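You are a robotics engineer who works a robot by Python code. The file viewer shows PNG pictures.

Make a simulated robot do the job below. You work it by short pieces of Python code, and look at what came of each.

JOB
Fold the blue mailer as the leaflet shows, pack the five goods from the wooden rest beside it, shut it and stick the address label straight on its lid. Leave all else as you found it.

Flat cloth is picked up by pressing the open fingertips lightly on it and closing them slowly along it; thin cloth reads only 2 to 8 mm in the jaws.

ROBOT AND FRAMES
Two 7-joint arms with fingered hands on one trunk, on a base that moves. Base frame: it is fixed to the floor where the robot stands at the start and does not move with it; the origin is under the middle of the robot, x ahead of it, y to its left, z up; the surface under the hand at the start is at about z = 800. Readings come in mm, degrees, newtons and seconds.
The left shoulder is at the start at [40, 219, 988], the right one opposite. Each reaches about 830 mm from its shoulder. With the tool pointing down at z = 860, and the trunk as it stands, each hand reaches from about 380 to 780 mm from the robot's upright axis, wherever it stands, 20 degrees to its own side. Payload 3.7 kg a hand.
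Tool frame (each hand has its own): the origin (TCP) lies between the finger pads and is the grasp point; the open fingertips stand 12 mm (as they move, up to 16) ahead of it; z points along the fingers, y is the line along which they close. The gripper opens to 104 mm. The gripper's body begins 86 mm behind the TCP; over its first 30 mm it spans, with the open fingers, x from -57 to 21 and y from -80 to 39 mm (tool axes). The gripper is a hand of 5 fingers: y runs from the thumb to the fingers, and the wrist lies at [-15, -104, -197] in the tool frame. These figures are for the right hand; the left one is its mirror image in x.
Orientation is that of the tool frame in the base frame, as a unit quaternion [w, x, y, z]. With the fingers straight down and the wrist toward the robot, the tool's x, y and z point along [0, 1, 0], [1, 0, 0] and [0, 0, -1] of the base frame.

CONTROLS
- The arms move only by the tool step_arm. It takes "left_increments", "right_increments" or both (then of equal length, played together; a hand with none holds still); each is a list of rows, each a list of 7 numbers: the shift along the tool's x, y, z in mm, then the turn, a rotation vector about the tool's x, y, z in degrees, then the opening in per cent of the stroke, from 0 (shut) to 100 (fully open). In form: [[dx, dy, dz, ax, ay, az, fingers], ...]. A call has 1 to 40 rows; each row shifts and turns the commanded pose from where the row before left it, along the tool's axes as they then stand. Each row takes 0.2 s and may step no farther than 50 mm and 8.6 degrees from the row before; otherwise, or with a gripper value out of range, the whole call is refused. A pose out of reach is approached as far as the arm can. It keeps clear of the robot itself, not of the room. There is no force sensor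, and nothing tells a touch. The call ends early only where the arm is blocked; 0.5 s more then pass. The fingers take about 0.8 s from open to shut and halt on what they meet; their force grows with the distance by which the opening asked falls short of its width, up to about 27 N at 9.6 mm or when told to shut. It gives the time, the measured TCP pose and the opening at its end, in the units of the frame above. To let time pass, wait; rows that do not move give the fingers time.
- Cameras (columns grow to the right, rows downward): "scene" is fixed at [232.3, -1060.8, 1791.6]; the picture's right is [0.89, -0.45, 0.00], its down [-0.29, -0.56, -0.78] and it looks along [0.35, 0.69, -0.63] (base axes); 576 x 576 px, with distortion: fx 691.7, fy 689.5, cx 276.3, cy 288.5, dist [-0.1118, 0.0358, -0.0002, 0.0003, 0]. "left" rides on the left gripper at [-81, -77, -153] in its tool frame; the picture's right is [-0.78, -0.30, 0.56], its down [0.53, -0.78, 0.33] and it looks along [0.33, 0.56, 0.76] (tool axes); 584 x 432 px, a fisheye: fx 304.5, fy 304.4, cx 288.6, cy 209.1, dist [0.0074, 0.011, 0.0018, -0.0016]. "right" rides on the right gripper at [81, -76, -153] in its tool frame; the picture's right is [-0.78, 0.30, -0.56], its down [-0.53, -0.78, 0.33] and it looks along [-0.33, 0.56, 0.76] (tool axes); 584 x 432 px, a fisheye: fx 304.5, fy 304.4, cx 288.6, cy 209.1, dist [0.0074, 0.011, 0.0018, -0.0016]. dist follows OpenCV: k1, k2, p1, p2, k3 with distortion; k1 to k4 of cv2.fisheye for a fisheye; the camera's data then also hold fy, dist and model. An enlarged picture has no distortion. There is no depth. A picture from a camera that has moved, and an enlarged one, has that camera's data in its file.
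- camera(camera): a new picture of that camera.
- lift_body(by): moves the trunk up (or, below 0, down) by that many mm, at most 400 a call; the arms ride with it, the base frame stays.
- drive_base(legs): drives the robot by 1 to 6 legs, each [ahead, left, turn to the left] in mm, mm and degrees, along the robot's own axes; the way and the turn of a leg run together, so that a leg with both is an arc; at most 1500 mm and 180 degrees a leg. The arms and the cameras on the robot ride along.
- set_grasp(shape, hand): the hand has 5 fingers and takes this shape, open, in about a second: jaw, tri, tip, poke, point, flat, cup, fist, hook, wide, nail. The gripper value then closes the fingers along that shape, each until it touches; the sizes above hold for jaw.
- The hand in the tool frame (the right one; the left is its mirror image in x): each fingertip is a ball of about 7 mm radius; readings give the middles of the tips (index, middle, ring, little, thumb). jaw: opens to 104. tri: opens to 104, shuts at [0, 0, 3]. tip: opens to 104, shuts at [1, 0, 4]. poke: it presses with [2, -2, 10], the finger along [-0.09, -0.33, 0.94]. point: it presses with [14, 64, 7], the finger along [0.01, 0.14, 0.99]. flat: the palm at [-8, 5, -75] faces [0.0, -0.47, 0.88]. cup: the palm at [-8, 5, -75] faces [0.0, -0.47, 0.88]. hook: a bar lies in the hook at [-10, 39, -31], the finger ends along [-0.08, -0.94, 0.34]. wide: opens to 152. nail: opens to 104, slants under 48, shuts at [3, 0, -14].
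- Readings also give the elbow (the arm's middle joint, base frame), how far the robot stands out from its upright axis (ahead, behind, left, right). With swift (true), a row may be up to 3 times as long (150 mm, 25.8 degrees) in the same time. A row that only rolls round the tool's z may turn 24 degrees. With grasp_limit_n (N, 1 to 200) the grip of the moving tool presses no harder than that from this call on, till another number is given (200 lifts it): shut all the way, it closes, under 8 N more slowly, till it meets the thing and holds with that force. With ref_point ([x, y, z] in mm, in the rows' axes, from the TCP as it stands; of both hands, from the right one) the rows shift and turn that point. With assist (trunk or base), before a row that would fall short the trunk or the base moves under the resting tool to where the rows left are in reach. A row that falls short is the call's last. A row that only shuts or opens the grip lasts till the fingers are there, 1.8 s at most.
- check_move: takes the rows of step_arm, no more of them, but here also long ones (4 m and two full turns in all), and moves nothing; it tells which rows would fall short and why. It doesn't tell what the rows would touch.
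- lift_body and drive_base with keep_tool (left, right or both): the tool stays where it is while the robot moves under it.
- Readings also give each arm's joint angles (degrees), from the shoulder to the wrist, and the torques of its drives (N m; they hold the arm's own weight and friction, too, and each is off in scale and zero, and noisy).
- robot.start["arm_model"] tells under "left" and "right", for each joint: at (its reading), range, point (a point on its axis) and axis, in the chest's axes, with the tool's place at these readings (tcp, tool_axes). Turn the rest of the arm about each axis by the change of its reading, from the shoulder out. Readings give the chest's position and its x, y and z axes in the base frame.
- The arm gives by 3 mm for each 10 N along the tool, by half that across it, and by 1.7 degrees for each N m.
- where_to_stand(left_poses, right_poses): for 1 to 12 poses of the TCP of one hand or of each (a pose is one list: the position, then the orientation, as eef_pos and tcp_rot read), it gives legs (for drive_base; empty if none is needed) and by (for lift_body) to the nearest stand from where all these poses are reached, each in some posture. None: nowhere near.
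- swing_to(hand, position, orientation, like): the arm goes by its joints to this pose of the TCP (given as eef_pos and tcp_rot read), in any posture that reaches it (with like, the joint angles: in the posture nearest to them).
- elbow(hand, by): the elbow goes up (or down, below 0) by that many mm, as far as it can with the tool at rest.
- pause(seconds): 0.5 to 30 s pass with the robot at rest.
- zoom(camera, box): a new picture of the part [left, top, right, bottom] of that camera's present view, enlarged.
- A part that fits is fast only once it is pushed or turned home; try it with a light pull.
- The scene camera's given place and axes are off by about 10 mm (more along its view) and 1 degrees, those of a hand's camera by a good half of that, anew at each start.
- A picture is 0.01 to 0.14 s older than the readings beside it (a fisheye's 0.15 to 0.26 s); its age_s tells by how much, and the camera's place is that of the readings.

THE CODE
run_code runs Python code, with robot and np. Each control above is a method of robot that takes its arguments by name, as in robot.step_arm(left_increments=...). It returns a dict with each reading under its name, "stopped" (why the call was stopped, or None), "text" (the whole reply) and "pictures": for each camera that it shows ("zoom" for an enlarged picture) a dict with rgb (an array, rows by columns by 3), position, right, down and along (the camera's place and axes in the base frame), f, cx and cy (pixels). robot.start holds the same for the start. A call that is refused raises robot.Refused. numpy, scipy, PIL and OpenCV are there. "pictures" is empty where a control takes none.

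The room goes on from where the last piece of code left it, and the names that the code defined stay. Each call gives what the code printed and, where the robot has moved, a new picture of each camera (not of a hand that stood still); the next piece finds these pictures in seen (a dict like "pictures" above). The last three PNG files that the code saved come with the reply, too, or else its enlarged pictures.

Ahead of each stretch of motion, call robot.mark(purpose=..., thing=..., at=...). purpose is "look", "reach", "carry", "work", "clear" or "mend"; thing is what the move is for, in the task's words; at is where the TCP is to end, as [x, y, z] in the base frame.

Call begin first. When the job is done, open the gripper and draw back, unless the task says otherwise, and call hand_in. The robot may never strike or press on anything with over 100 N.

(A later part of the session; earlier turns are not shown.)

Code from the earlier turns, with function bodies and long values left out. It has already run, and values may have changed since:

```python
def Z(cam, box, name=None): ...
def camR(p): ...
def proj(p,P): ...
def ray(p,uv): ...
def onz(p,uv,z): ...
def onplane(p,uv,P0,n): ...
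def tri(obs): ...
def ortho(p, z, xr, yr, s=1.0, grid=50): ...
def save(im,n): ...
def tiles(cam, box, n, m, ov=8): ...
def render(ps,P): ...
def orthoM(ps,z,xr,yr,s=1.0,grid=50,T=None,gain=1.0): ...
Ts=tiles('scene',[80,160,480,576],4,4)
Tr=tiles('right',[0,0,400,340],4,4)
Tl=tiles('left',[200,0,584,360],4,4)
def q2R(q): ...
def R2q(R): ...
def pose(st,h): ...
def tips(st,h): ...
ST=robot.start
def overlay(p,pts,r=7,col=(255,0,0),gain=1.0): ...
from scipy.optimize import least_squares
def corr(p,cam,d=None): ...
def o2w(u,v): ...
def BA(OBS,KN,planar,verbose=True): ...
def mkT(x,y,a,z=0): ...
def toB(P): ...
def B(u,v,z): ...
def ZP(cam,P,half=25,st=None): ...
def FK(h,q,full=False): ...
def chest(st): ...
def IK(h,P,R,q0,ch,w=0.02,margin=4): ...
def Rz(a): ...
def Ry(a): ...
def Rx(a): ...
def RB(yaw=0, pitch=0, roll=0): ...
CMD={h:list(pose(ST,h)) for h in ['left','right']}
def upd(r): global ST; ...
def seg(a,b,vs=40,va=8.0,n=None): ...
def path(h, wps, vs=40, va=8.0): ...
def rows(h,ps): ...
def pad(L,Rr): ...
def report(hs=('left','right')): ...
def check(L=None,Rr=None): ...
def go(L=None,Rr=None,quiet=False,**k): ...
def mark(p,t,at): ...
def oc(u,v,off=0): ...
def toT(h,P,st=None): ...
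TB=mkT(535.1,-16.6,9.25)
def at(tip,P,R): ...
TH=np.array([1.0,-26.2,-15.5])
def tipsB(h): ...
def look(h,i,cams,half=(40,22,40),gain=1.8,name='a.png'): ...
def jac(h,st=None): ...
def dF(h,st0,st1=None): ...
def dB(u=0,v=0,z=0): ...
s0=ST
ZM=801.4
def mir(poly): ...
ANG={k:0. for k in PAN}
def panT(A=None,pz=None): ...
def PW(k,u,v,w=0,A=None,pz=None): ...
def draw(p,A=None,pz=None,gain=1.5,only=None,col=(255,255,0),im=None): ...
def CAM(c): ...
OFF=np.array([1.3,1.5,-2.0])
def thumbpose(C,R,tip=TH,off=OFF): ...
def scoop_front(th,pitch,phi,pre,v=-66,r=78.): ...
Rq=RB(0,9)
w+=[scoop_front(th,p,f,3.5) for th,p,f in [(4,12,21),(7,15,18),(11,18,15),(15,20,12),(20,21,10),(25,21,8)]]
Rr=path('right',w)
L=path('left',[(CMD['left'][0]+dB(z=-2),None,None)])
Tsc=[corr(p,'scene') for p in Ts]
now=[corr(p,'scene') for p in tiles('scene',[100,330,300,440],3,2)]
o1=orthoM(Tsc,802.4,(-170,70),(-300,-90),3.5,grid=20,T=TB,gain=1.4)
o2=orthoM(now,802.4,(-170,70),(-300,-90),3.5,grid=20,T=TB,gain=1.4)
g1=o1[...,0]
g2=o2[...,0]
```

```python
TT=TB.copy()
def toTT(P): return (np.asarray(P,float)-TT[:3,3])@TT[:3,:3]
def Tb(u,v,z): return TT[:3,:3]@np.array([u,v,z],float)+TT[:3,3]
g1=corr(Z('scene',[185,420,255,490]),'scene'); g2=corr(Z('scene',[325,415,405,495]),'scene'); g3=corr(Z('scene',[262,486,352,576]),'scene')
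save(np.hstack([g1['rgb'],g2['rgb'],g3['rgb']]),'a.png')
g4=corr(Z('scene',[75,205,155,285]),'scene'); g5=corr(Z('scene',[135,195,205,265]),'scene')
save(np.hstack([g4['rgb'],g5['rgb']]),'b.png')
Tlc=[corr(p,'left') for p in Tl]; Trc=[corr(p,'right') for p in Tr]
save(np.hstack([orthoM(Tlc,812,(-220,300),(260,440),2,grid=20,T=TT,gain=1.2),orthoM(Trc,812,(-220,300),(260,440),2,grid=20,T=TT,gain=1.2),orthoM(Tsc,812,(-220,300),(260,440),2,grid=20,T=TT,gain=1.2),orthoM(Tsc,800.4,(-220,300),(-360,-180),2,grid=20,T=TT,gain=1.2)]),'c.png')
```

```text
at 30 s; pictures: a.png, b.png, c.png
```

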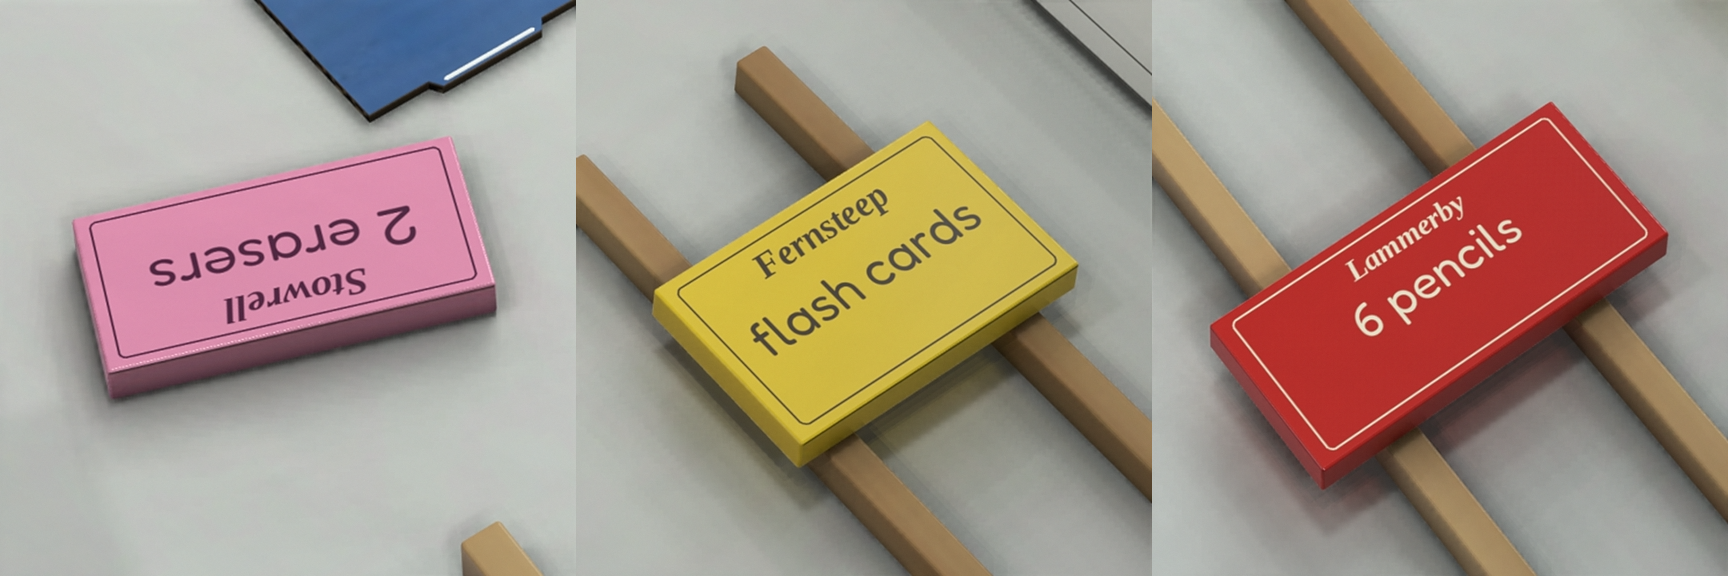

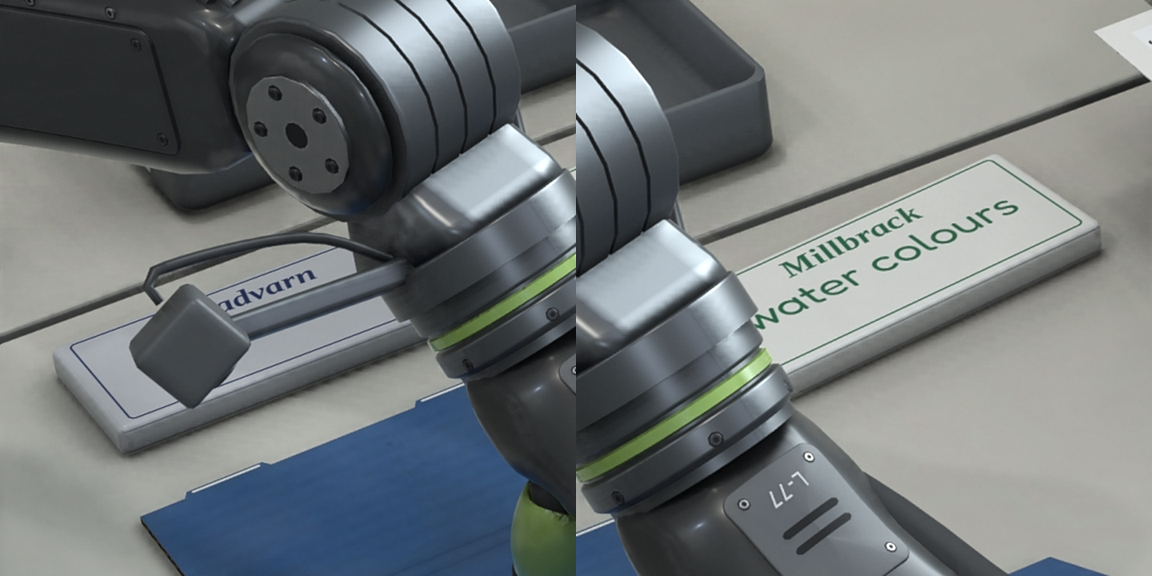

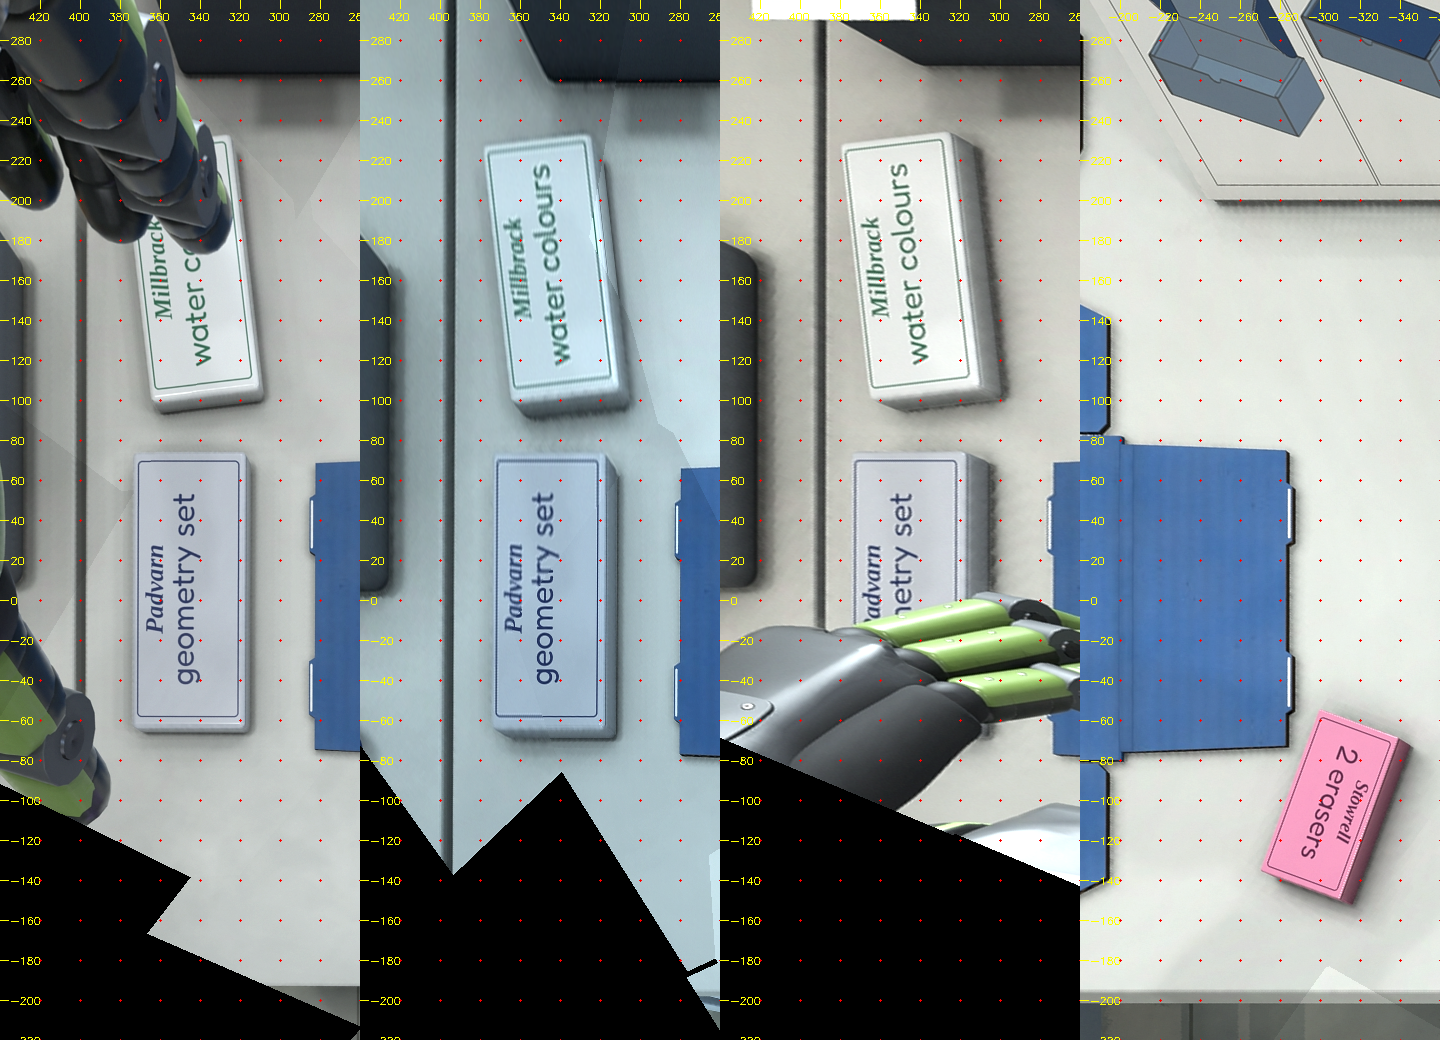

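```python
ZT=800.4
def boxfit(p,top,ti,bot,zb):
    Pb=onz(p,bot,zb); best=min(np.arange(zb,zb+40,0.1),key=lambda z:np.linalg.norm(onz(p,top[ti],z)[:2]-Pb[:2]))
    Q=toTT(onz(p,top,best)); return best,Q
z,Q=boxfit(g1,[(74,219),(452,138),(494,284),(109,371)],3,(112,399),ZT); print('erasers',z,Q,Q.mean(0))
zr,Qr=boxfit(g2,[(737-576,62),(765-576,46)],0,(735-576,91),ZT); print('rail',zr,Qr)
z,Q=boxfit(g2,[(654-576,291),(929-576,121),(1077-576,264),(802-576,441)],3,(801-576,468),zr); print('flash',z,Q,Q.mean(0))
z,Q=boxfit(g3,[(1211-1152,326),(1552-1152,101),(1667-1152,233),(1324-1152,469)],3,(1323-1152,490),zr); print('pencils',z,Q,Q.mean(0))
print(Tb(-680,15,0), ST['robot x, y, heading'])
```

```text
erasers 810.2000000000022 [[-137.8 -277.3  810.2]
 [ -58.5 -307.2  810.2]
 [ -72.9 -345.4  810.2]
 [-152.1 -316.1  810.2]] [-105.3 -311.5  810.2]
rail 812.0000000000026 [[ 115.6 -397.2  812. ]
 [ 124.9 -397.4  812. ]]
flash 822.600000000005 [[  46.5 -446.   822.6]
 [ 136.4 -446.3  822.6]
 [ 136.1 -500.6  822.6]
 [  47.3 -500.   822.6]] [  91.6 -473.2  822.6]
pencils 822.0000000000049 [[-135.3 -507.7  822. ]
 [ -25.1 -507.6  822. ]
 [ -25.5 -554.8  822. ]
 [-135.  -554.8  822. ]] [ -80.3 -531.2  822. ]
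[-138.5 -111.1    0. ] [-2.8, 2.8, 0.1]
at 30 s; pictures: none, as the robot has not moved
```

```python
def leg_to(x,y,hd):
    x0,y0,h0=ST['robot x, y, heading']; d=Rz(-h0)[:2,:2]@np.array([x-x0,y-y0]); t=np.radians(hd-h0)
    if abs(t)>1e-4:
        V=np.array([[np.sin(t),-(1-np.cos(t))],[1-np.cos(t),np.sin(t)]])/t; d=np.linalg.solve(V,d)
    return [float(d[0]),float(d[1]),float(hd-h0)]
tg=Tb(-680,20,0); leg=leg_to(tg[0],tg[1],9.25); print(leg)
mark('reach','blue mailer',CMD['left'][0])
go(path('left',[(CMD['left'][0]+dB(z=3.5),None,None)]),None)
r=upd(robot.drive_base(legs=[leg],keep_tool='left')); print(r['text'])
print(toB(pose(ST,'left')[0]),toB(pose(ST,'right')[0]),tipsB('left'))
```

```text
[-145.0534784225104, -97.5831629108927, 9.15]
left B [ 10.3  63.1 812.6] err [ 0.3 -1.9  2.6] rot [-0.3 -0.2 -0.2] gap 93.1 q [83, 33, -76, 90, 87, -62, -6]
t: 35.5
left_eef_pos: [536.0, 48.1, 812.0]
left_tcp_rot: [0.012, 0.967, 0.253, 0.003]
left_finger_gap: 98.2
left_shape: jaw
left_fingertips: [[-5.5, 57.7, 3.4], [11.0, 60.5, 3.6], [28.4, 59.5, -0.3], [43.2, 56.7, -18.6], [-0.4, -59.6, 1.0]]
left_joint angles: [85.4, 11.1, -69.4, 38.3, 98.1, -70.3, -45.6]
left_joint torques: [17.93, 0.66, 3.55, 2.04, 0.1, 0.32, -0.05]
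left_elbow: [211.8, 221.2, 973.1]
right_eef_pos: [326.9, -130.2, 829.3]
right_tcp_rot: [0.108, 0.59, 0.787, 0.147]
right_finger_gap: 36.6
right_shape: nail
right_fingertips: [[2.1, 24.6, -13.5], [-9.1, -4.0, -47.2], [-25.3, -7.7, -55.3], [-36.2, -7.9, -62.1], [1.2, -26.4, -15.3]]
right_joint angles: [94.0, 46.6, -98.1, 142.9, 29.1, -84.5, 93.2]
right_joint torques: [13.31, 1.12, 5.34, -0.04, -1.11, 0.04, -0.05]
right_elbow: [217.6, -481.9, 1006.4]
trunk travel left (down, up): [-228.0, 243.0]
robot x, y, heading: [-105.0, -84.0, 7.0]
stands out: [725.0, 426.0, 336.0, 503.0]
chest position: [-105.2, -83.1, 990.9]
chest axes: [[0.9921, 0.1255, -0.0015], [-0.1255, 0.9921, 0.0006], [0.0016, -0.0004, 1.0]]
cut short: leg 1
[ 11.3  63.7 812. ] [-223.8  -78.7  829.3] [[ 25.9   7.6 810. ]
 [ 42.4  10.6 809.9]
 [ 58.4  17.6 813.8]
 [ 71.2  25.7 832. ]
 [ -9.5 119.5 809.5]]
at 36 s; pictures: scene, right, left
```

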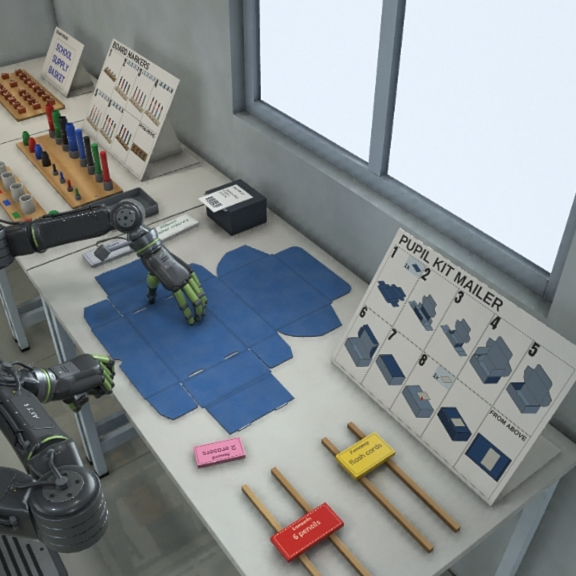

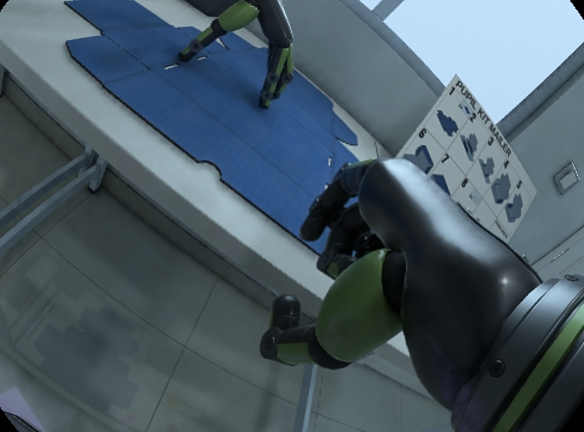

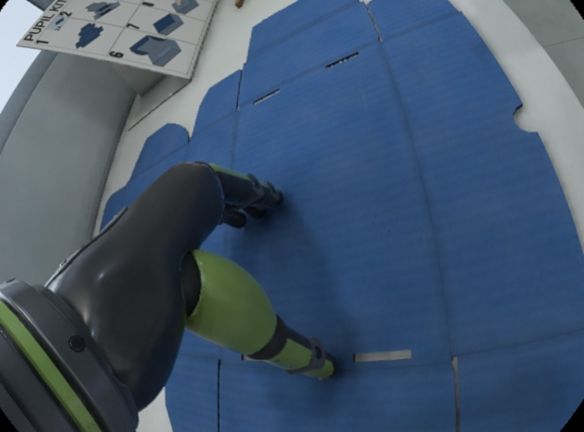

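```python
CMD['right']=list(pose(ST,'right'))
Rq=RB(0,19)
TH45=np.array([1.0,-31.,-15.])
pL=CMD['left'][0]
L=path('left',[(pL+dB(-12,8,-1),None,None,1),(pL+dB(-40,20,-1),None,None,2),(pL+dB(-130,20,-1),None,None,5),(pL+dB(-144,20,-1),None,None,2)])
Rr=path('right',[(thumbpose([-322,-35,822],Rq,TH45,0),Rq,45,4),(thumbpose([-322,-35,812],Rq,TH45,0),Rq,45,2)])
check(L,Rr)
print(IK('right',thumbpose([-312,-35,790],Rq,TH45,0),Rq,ST['right_joint angles'],chest(ST),margin=1))
```

```text
right hand would fall short: row 1, 2, 3, 4 (row 1: joint 4 at its end (1 is at the shoulder); short by 7.0 mm and 1.0 degrees; the last pose is in reach with the trunk moved by 100.0 mm; with assist the robot looks for a place from which the rows are in reach)
left fingertips at the last pose, as now bent (base frame): [[414.0, -9.0, 809.0], [430.0, -2.0, 809.0], [445.0, 6.0, 813.0], [456.0, 17.0, 832.0], [361.0, 97.0, 809.0]]
right fingertips at the last pose, as now bent (base frame): [[276.0, -94.0, 829.0], [240.0, -111.0, 851.0], [237.0, -128.0, 857.0], [236.0, -139.0, 863.0], [227.0, -103.0, 813.0]]
(array([  84.1,   25.6,  -99.3,  143. ,   26.2, -110.6,  107.8]), 7.8388485598195725)
at 36 s; pictures: scene
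```

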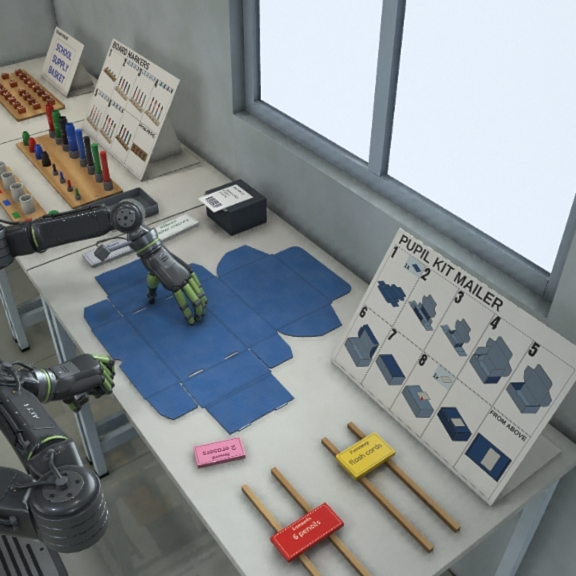

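```python
mark('carry','blue mailer',L[-1][0])
go(L,None)
print(tipsB('left'))
now=[corr(p,'scene') for p in tiles('scene',[30,250,330,500],2,2)]
save(orthoM(now,802.4,(-320,280),(-340,340),1.6,grid=20,T=TT,gain=1.3),'a.png')
```

```text
left B [-130.3   84.2  812.5] err [ 3.7 -0.8  3.5] rot [-0.4 -0.5  0.3] gap 95.8 q [79, 37, -71, 94, 90, -65, -14]
[[-115.4   28.1  810.6]
 [ -99.8   32.3  809. ]
 [ -83.    38.3  814.5]
 [ -70.3   46.5  832.8]
 [-151.2  137.5  809.5]]
at 41 s; pictures: scene, left, a.png
```

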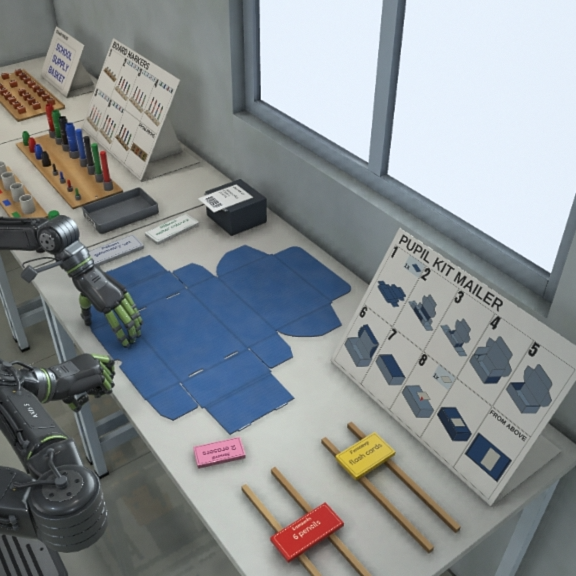

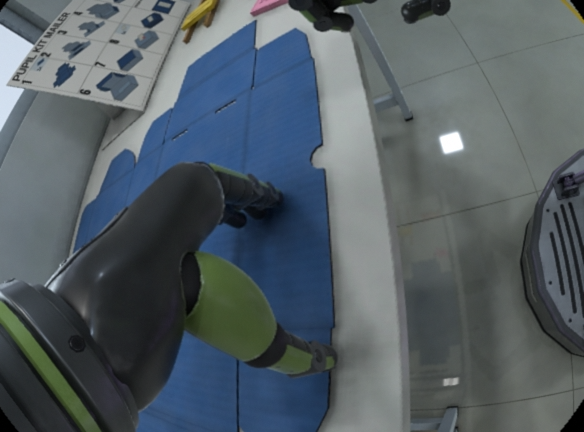

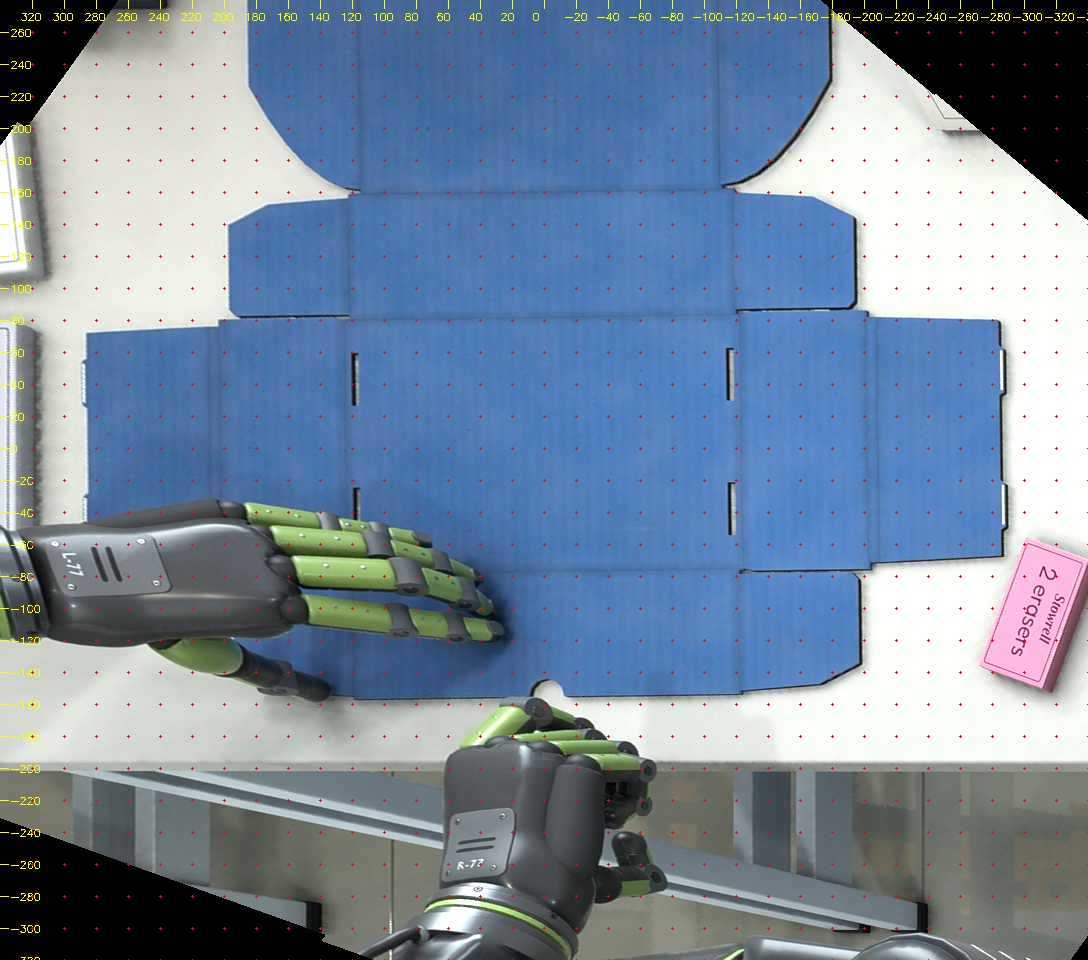

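```python
Rb=RB(0,-4)
LM=np.array([11.1,59.1,4.5]); RI=np.array([1.6,57.7,2.5])
pL=CMD['left'][0]
L=path('left',[(pL+dB(5,5,30),None,100,1),(at(LM,B(90,240,835),Rb),Rb,100,9),(at(LM,B(90,240,812),Rb),Rb,100,2)])
Rr=path('right',[(at(RI,B(98,-208,838),Rb),Rb,100,10),(at(RI,B(98,-208,812),Rb),Rb,100,2)])
check(L,Rr)
```

```text
every row is in reach
left fingertips at the last pose, as now bent (base frame): [[588.0, 217.0, 816.0], [587.0, 234.0, 815.0], [585.0, 251.0, 819.0], [581.0, 266.0, 838.0], [476.0, 204.0, 825.0]]
right fingertips at the last pose, as now bent (base frame): [[635.0, -210.0, 830.0], [610.0, -225.0, 865.0], [610.0, -242.0, 873.0], [612.0, -253.0, 880.0], [584.0, -220.0, 834.0]]
at 43 s; pictures: scene
```

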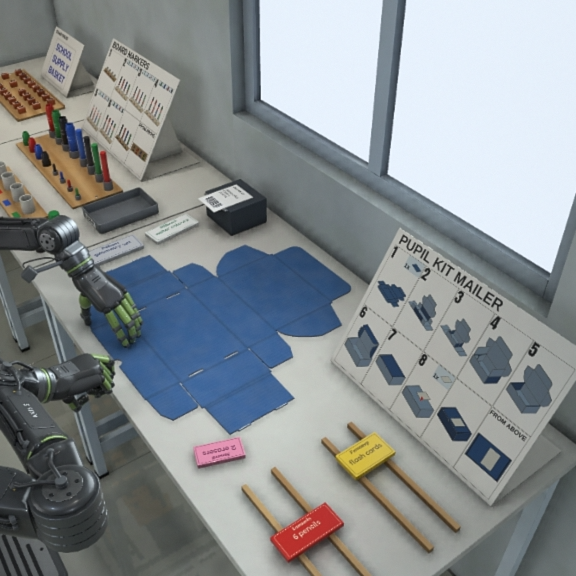

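```python
mark('reach','blue mailer',Rr[-1][0])
go(L,Rr); s0=ST
print(tipsB('left'),tipsB('right')[[0,4]])
POSE=[2.3,0.2,0.8]
a=ZP('right',tips(ST,'right')[0],50); b=ZP('left',tips(ST,'left')[1],50)
save(np.hstack([draw(a),draw(b)]),'a.png')
```

```text
left B [ 32.  228.1 823.5] err [ 0.6 -0.8  2.9] rot [-0.  -0.4  0.1] gap 101.9 q [89, 32, -80, 65, 66, -71, 37]
right B [  40.4 -209.6  816.6] err [-0.2 -0.  -1.9] rot [0.1 0.1 0.2] gap 98.7 q [95, 28, -94, 54, 81, -61, 27]
[[ 89.4 222.7 816.5]
 [ 90.7 238.7 814.7]
 [ 91.3 256.6 820.1]
 [ 89.7 271.4 838.5]
 [-27.1 228.1 825. ]] [[  98.  -209.8  811. ]
 [ -17.9 -210.1  819.3]]
at 47 s; pictures: scene, right, left, a.png
```

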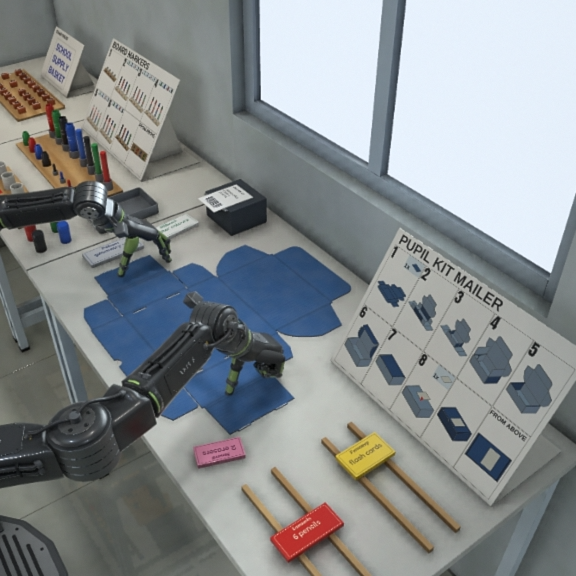

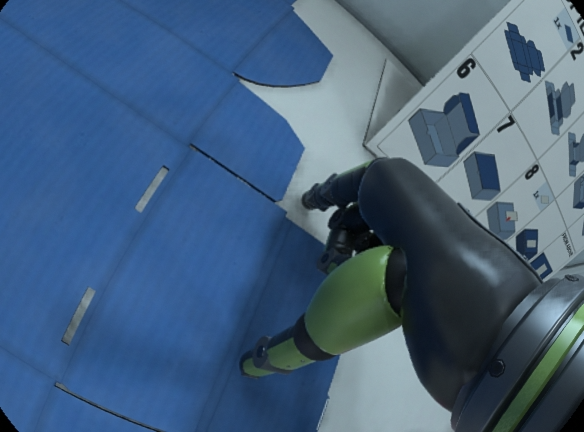

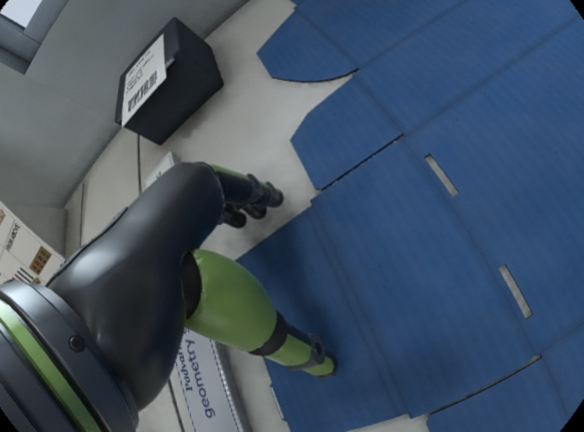

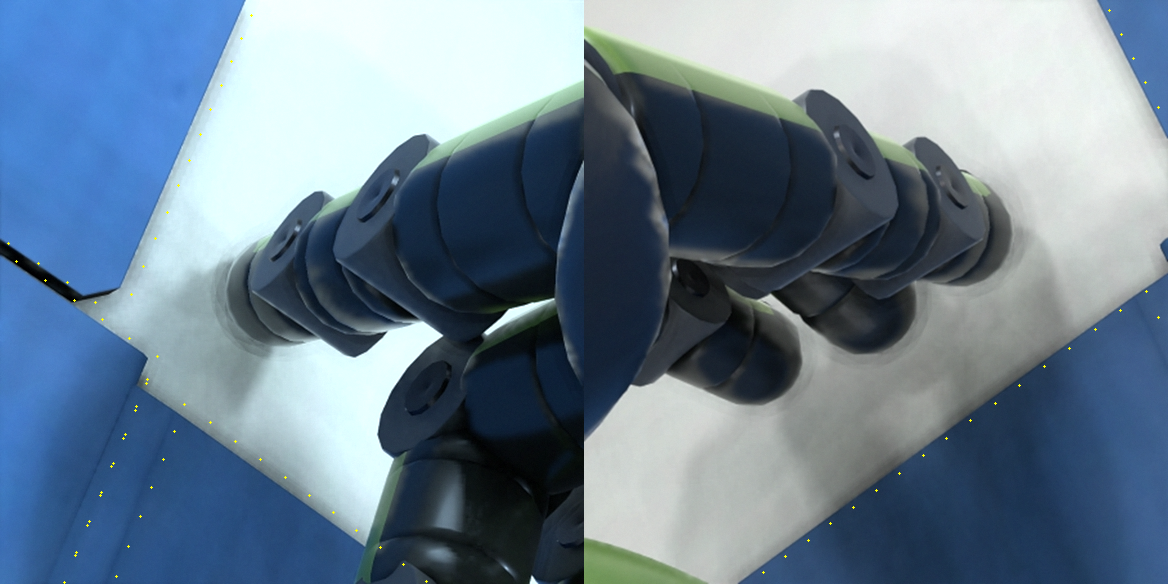

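```python
def tipto(h,i,target):   # command that brings tip i to target (box frame), by the present offset
    return CMD[h][0]+B(*target)-tips(ST,h)[i]
pl=lambda t: tipto('left',1,t); pr=lambda t: tipto('right',0,t)
L=path('left',[(pl((88,239,806)),None,None,1),(pl((78,239,806)),None,None,2),(pl((48,259,806)),None,None,4)])
Rr=path('right',[(pr((97,-207,806)),None,None,1),(pr((90,-199,806)),None,None,2),(pr((56,-180,806)),None,None,4)])
mark('carry','blue mailer',Rr[-1][0]+dB(u=-110))
go(L,Rr); print(tipsB('left')[:2],tipsB('right')[[0,4]],dF('left',s0),dF('right',s0))
now=[corr(p,'scene') for p in tiles('scene',[30,230,360,500],2,2)]
save(orthoM(now,802.4,(-320,280),(-340,340),1.4,grid=20,T=TT,gain=1.3),'a.png')
```

```text
left B [ -9.6 248.6 815.5] err [ 1.8 -0.6  3.6] rot [-0.1 -0.8  0.1] gap 99.6 q [87, 41, -79, 80, 64, -72, 43]
right B [  -1.9 -180.2  813.6] err [-0.5 -0.4  0.1] rot [-0.  -0.1  0.2] gap 93.1 q [96, 33, -95, 72, 75, -63, 41]
[[ 49.4 242.2 809.4]
 [ 49.7 259.9 808.3]] [[  56.4 -180.3  807.3]
 [ -60.3 -180.7  816.1]] [-1.5  0.5 -3.6] [-0.4  0.4 -2.4]
at 49 s; pictures: scene, right, left, a.png
```

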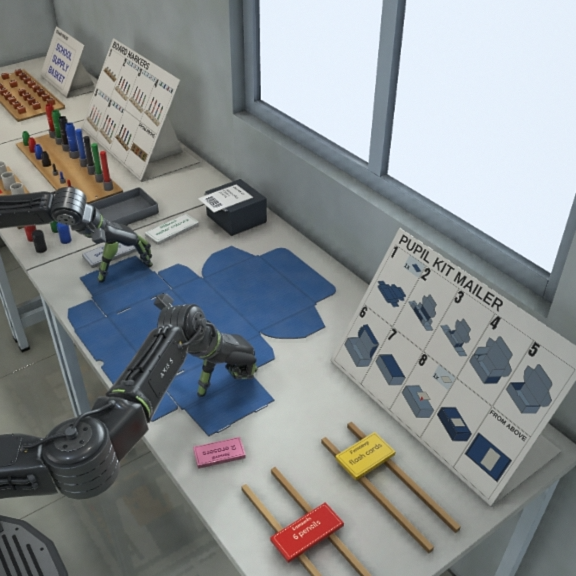

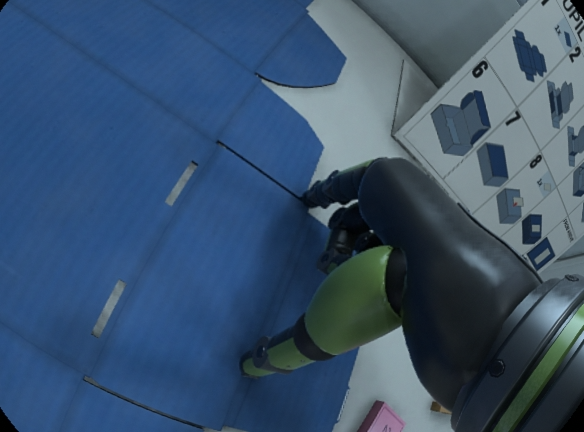

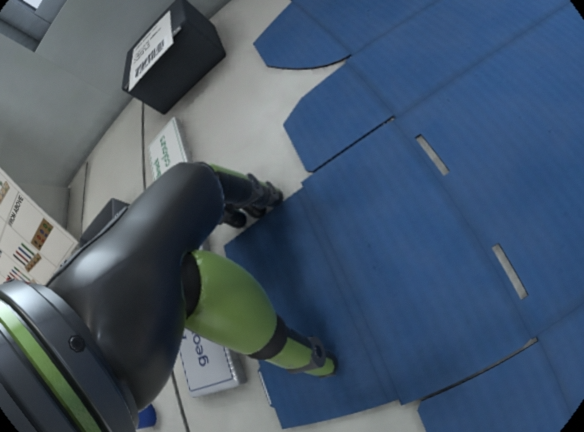

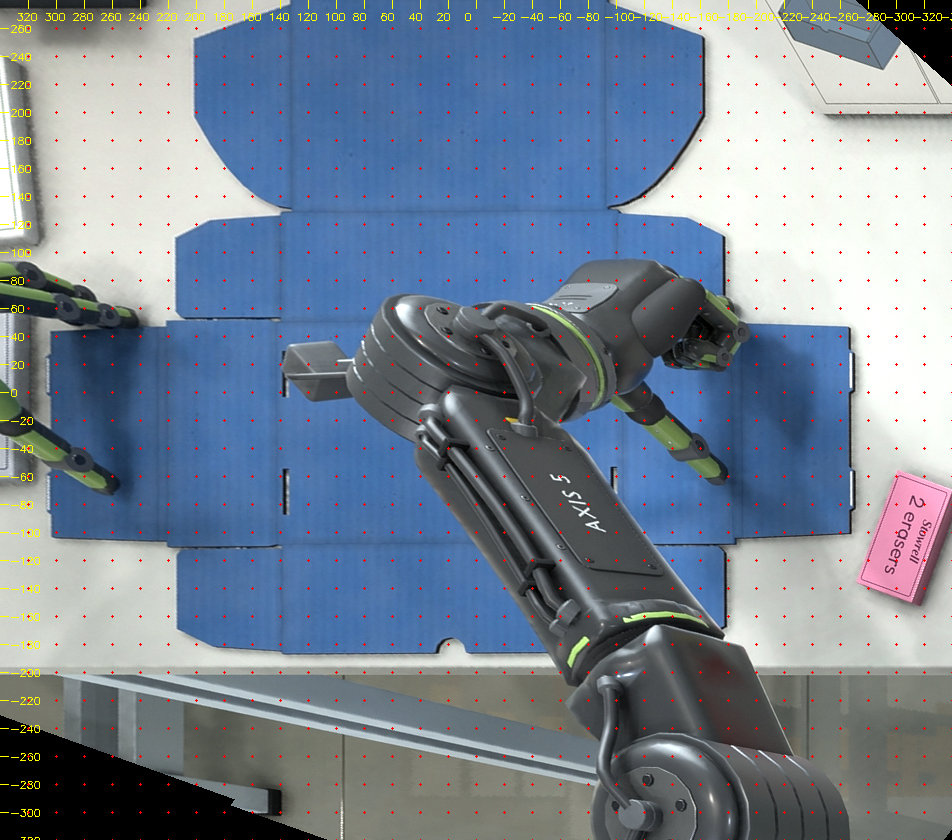

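```python
pL=CMD['left'][0]; pR=CMD['right'][0]
L=path('left',[(pL+dB(-100,1,0),None,None,5),(pL+dB(-111,1,0),None,None,1)])
Rr=path('right',[(pR+dB(-101,1,0),None,None,5),(pR+dB(-112,1,0),None,None,1)])
go(L,Rr); print(tipsB('left')[:2],tipsB('right')[[0,4]],dF('left',s0),dF('right',s0))
POSE=[-140,19.5,0]
a=CAM('right'); b=CAM('left'); c=corr(Z('scene',[20,240,300,520]),'scene')
save(np.hstack([draw(a),draw(b)]),'a.png'); save(draw(c),'b.png')
```

```text
left B [-119.6  249.   814.4] err [ 2.7 -1.2  2.5] rot [-0.  -1.2  0.2] gap 99.6 q [86, 55, -80, 110, 61, -78, 59]
right B [-113.4 -177.2  813.8] err [0.  1.6 0.3] rot [ 0.1 -0.3  0.2] gap 91.9 q [100, 49, -98, 104, 68, -68, 58]
[[-60.6 242.8 808.7]
 [-59.  259.8 807.8]] [[ -55.  -177.2  807.8]
 [-171.7 -177.6  816. ]] [-1.8  0.3 -8.8] [-1.  -1.  -6.4]
at 53 s; pictures: scene, right, left, a.png, b.png
```

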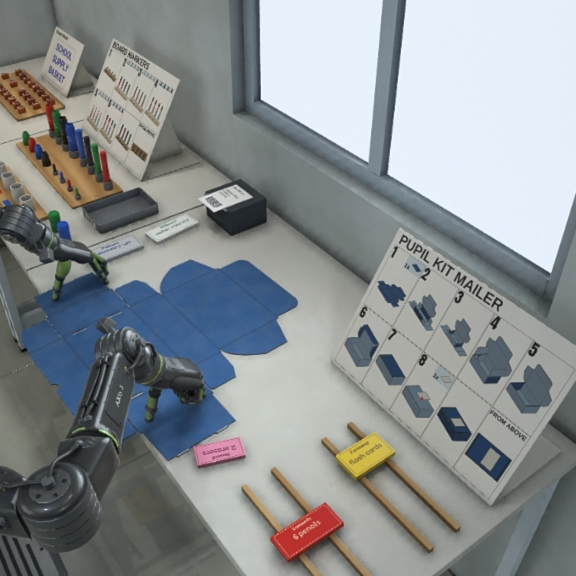

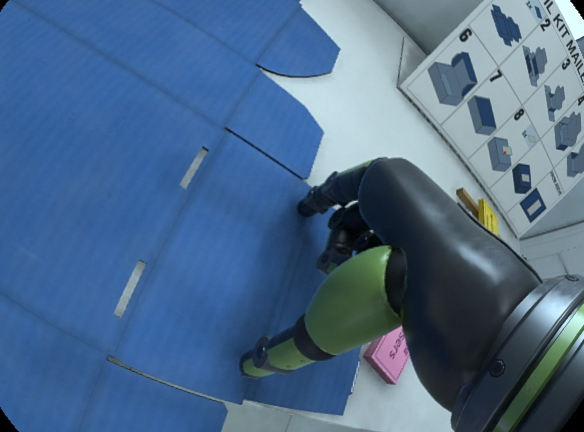

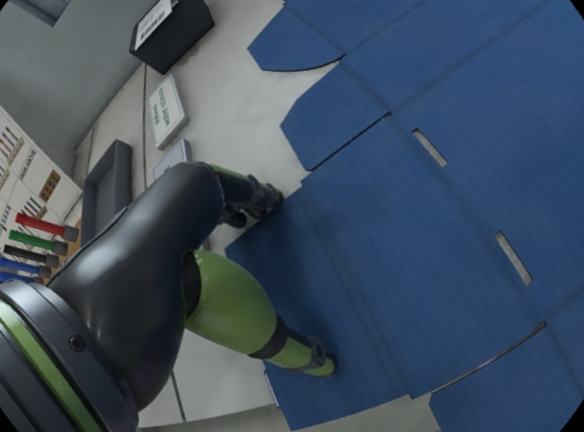

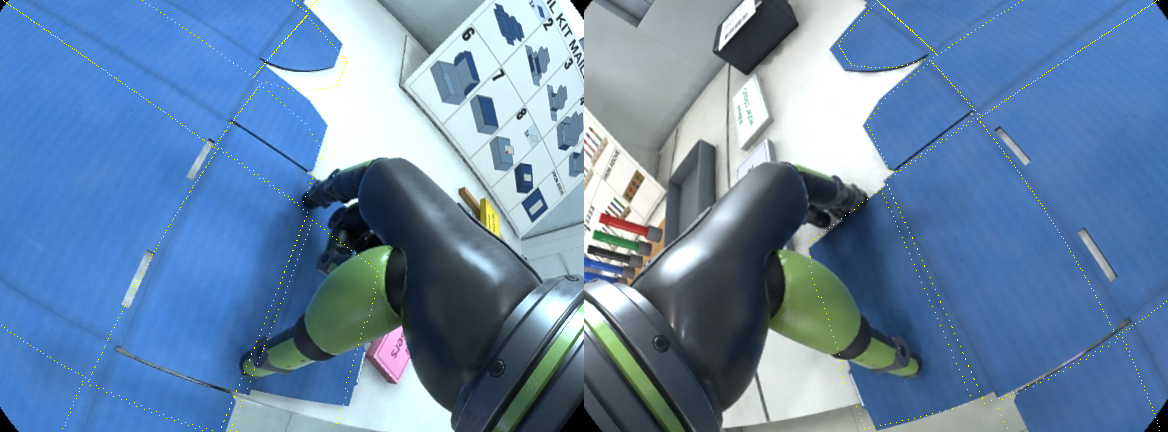

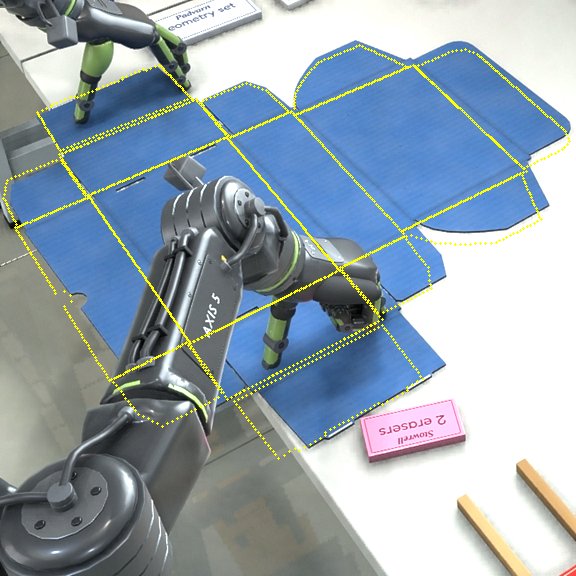

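```python
def fit(obs,free,verbose=True,apply=True):
    global POSE
    names=list(free); 
    def un(x):
        A=dict(ANG); pz=list(POSE)
        for n,val in zip(names,x):
            if n in('u','v','yaw'): pz[('u','v','yaw').index(n)]=val
            else: A[n]=val
        return A,pz
    x0=np.array([POSE[('u','v','yaw').index(n)] if n in('u','v','yaw') else ANG[n] for n in names],float)
    def f(x):
        A,pz=un(x); T=panT(A,pz); r=[]
        for p,uv,k,pt in obs:
            W=T[k][:3,:3]@np.array([pt[0],pt[1],pt[2] if len(pt)>2 else 0.])+T[k][:3,3]
            d=ray(p,uv)[0]; w=W-p['position']; r+=list(w-d*(w@d))
        return np.r_[r,0.01*(x-x0)]
    s=least_squares(f,x0,loss='soft_l1'); A,pz=un(s.x)
    if verbose: print(dict(zip(names,np.round(s.x,1).tolist())),'res',np.linalg.norm(s.fun[:3*len(obs)].reshape(-1,3),axis=1))
    if apply: ANG.update(A); POSE=pz
    return A,pz
obs=[(a,(200,167),'floor',(42,-117.4,1)),(a,(130,289),'floor',(-42,-117.4,1)),(b,(430,147),'floor',(42,117.4,1)),(b,(514,258),'floor',(-42,117.4,1)),
     (c,(444,364),'iR',(73.6,-285.5,1)),(c,(310,447),'iR',(-73.6,-285.5,1)),(c,(549,206),'fR',(282.5,-182,1)),(c,(359,41),'fL',(282.5,182,1))]
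fit(obs,['u','v','yaw'])
c2=corr(Z('scene',[10,300,150,440]),'scene')
save(np.hstack([draw(c),draw(c2)]),'b.png')
```

```text
{'u': -129.1, 'v': 15.9, 'yaw': 2.8} res [2.3 1.1 1.9 1.8 1.5 2.7 1.  3.4]
at 55 s; pictures: b.png
```

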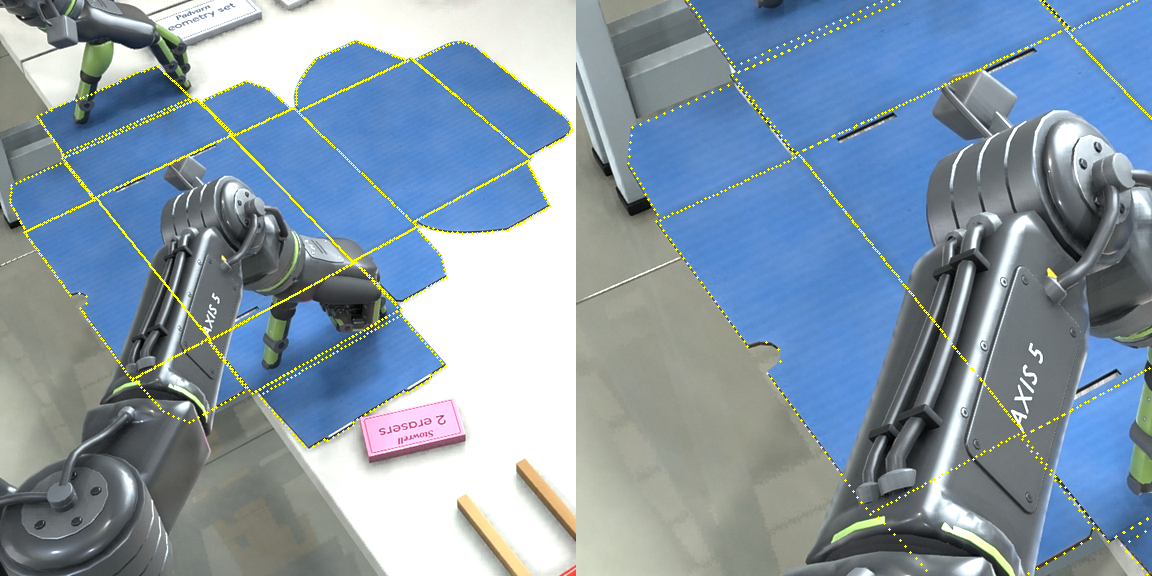

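```python
def rebase():
    global TB,POSE
    TB=TB@mkT(*POSE); POSE=[0.,0.,0.]
rebase()
def resync():
    for h in CMD: CMD[h]=list(pose(ST,h))
mark('reach','blue mailer',B(-160,-50,800))
r=upd(robot.lift_body(by=100)); resync(); print(r['stopped'],r['chest position'])
Rl=RB(-70,1); Rq=RB(0,19)
L=path('left',[(B(10,60,850),Rl,100,9),(B(10,60,818),Rl,100,2)])
Rr=path('right',[(thumbpose([-180,-55,845],Rq,TH45,0),Rq,45,9),(thumbpose([-180,-55,812],Rq,TH45,0),Rq,45,2)])
check(L,Rr)
```

```text
None [-103.5, -82.9, 1089.1]
every row is in reach
left fingertips at the last pose, as now bent (base frame): [[428.0, -14.0, 817.0], [443.0, -5.0, 816.0], [458.0, 3.0, 820.0], [469.0, 14.0, 839.0], [371.0, 89.0, 816.0]]
right fingertips at the last pose, as now bent (base frame): [[328.0, -96.0, 825.0], [257.0, -120.0, 851.0], [255.0, -136.0, 857.0], [254.0, -148.0, 863.0], [220.0, -118.0, 786.0]]
at 58 s; pictures: scene, right, left
```

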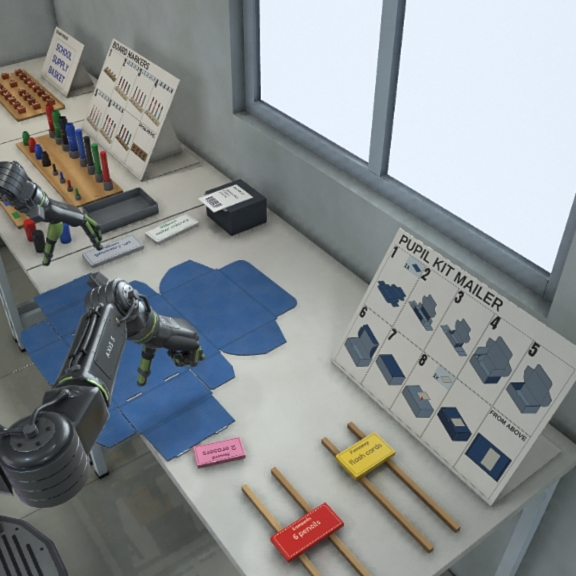

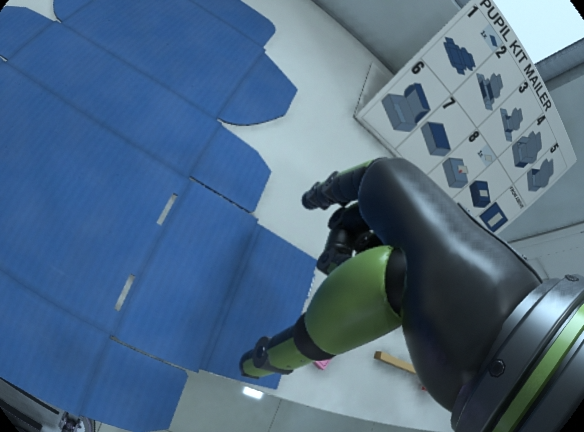

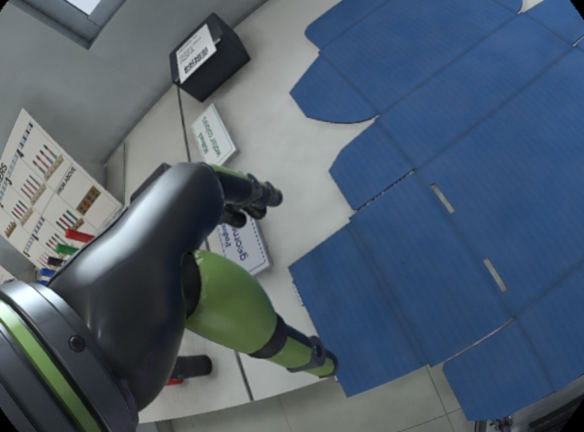

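```python
go(L,Rr); s0=ST
print(tipsB('left'),tipsB('right')[[0,4]],ST['right_fingertips'])
a=CAM('right'); b=CAM('left')
save(np.hstack([draw(a),draw(b)]),'a.png')
```

```text
left B [ 10.2  61.9 818.6] err [0.2 1.9 0.6] rot [-0.1  0.4  0. ] gap 103.8 q [74, 36, -80, 91, 86, -53, -14]
right B [-146.3  -56.6  807.2] err [-0.4 -0.6 -0.7] rot [-0.1 -0.2 -0.3] gap 45.5 q [78, 31, -115, 140, 6, -100, 111]
[[ 24.5   4.  816.8]
 [ 40.4   9.4 815.2]
 [ 57.3  15.7 819.7]
 [ 70.3  23.7 837.8]
 [ -9.9 117.4 815.4]] [[-125.3  -56.6  829.7]
 [-177.8  -55.1  809.3]] [[0.1, 27.2, -14.3], [-9.7, -3.9, -48.6], [-25.2, -6.7, -56.3], [-36.5, -7.8, -62.8], [1.3, -29.1, -12.4]]
at 63 s; pictures: scene, right, left, a.png
```

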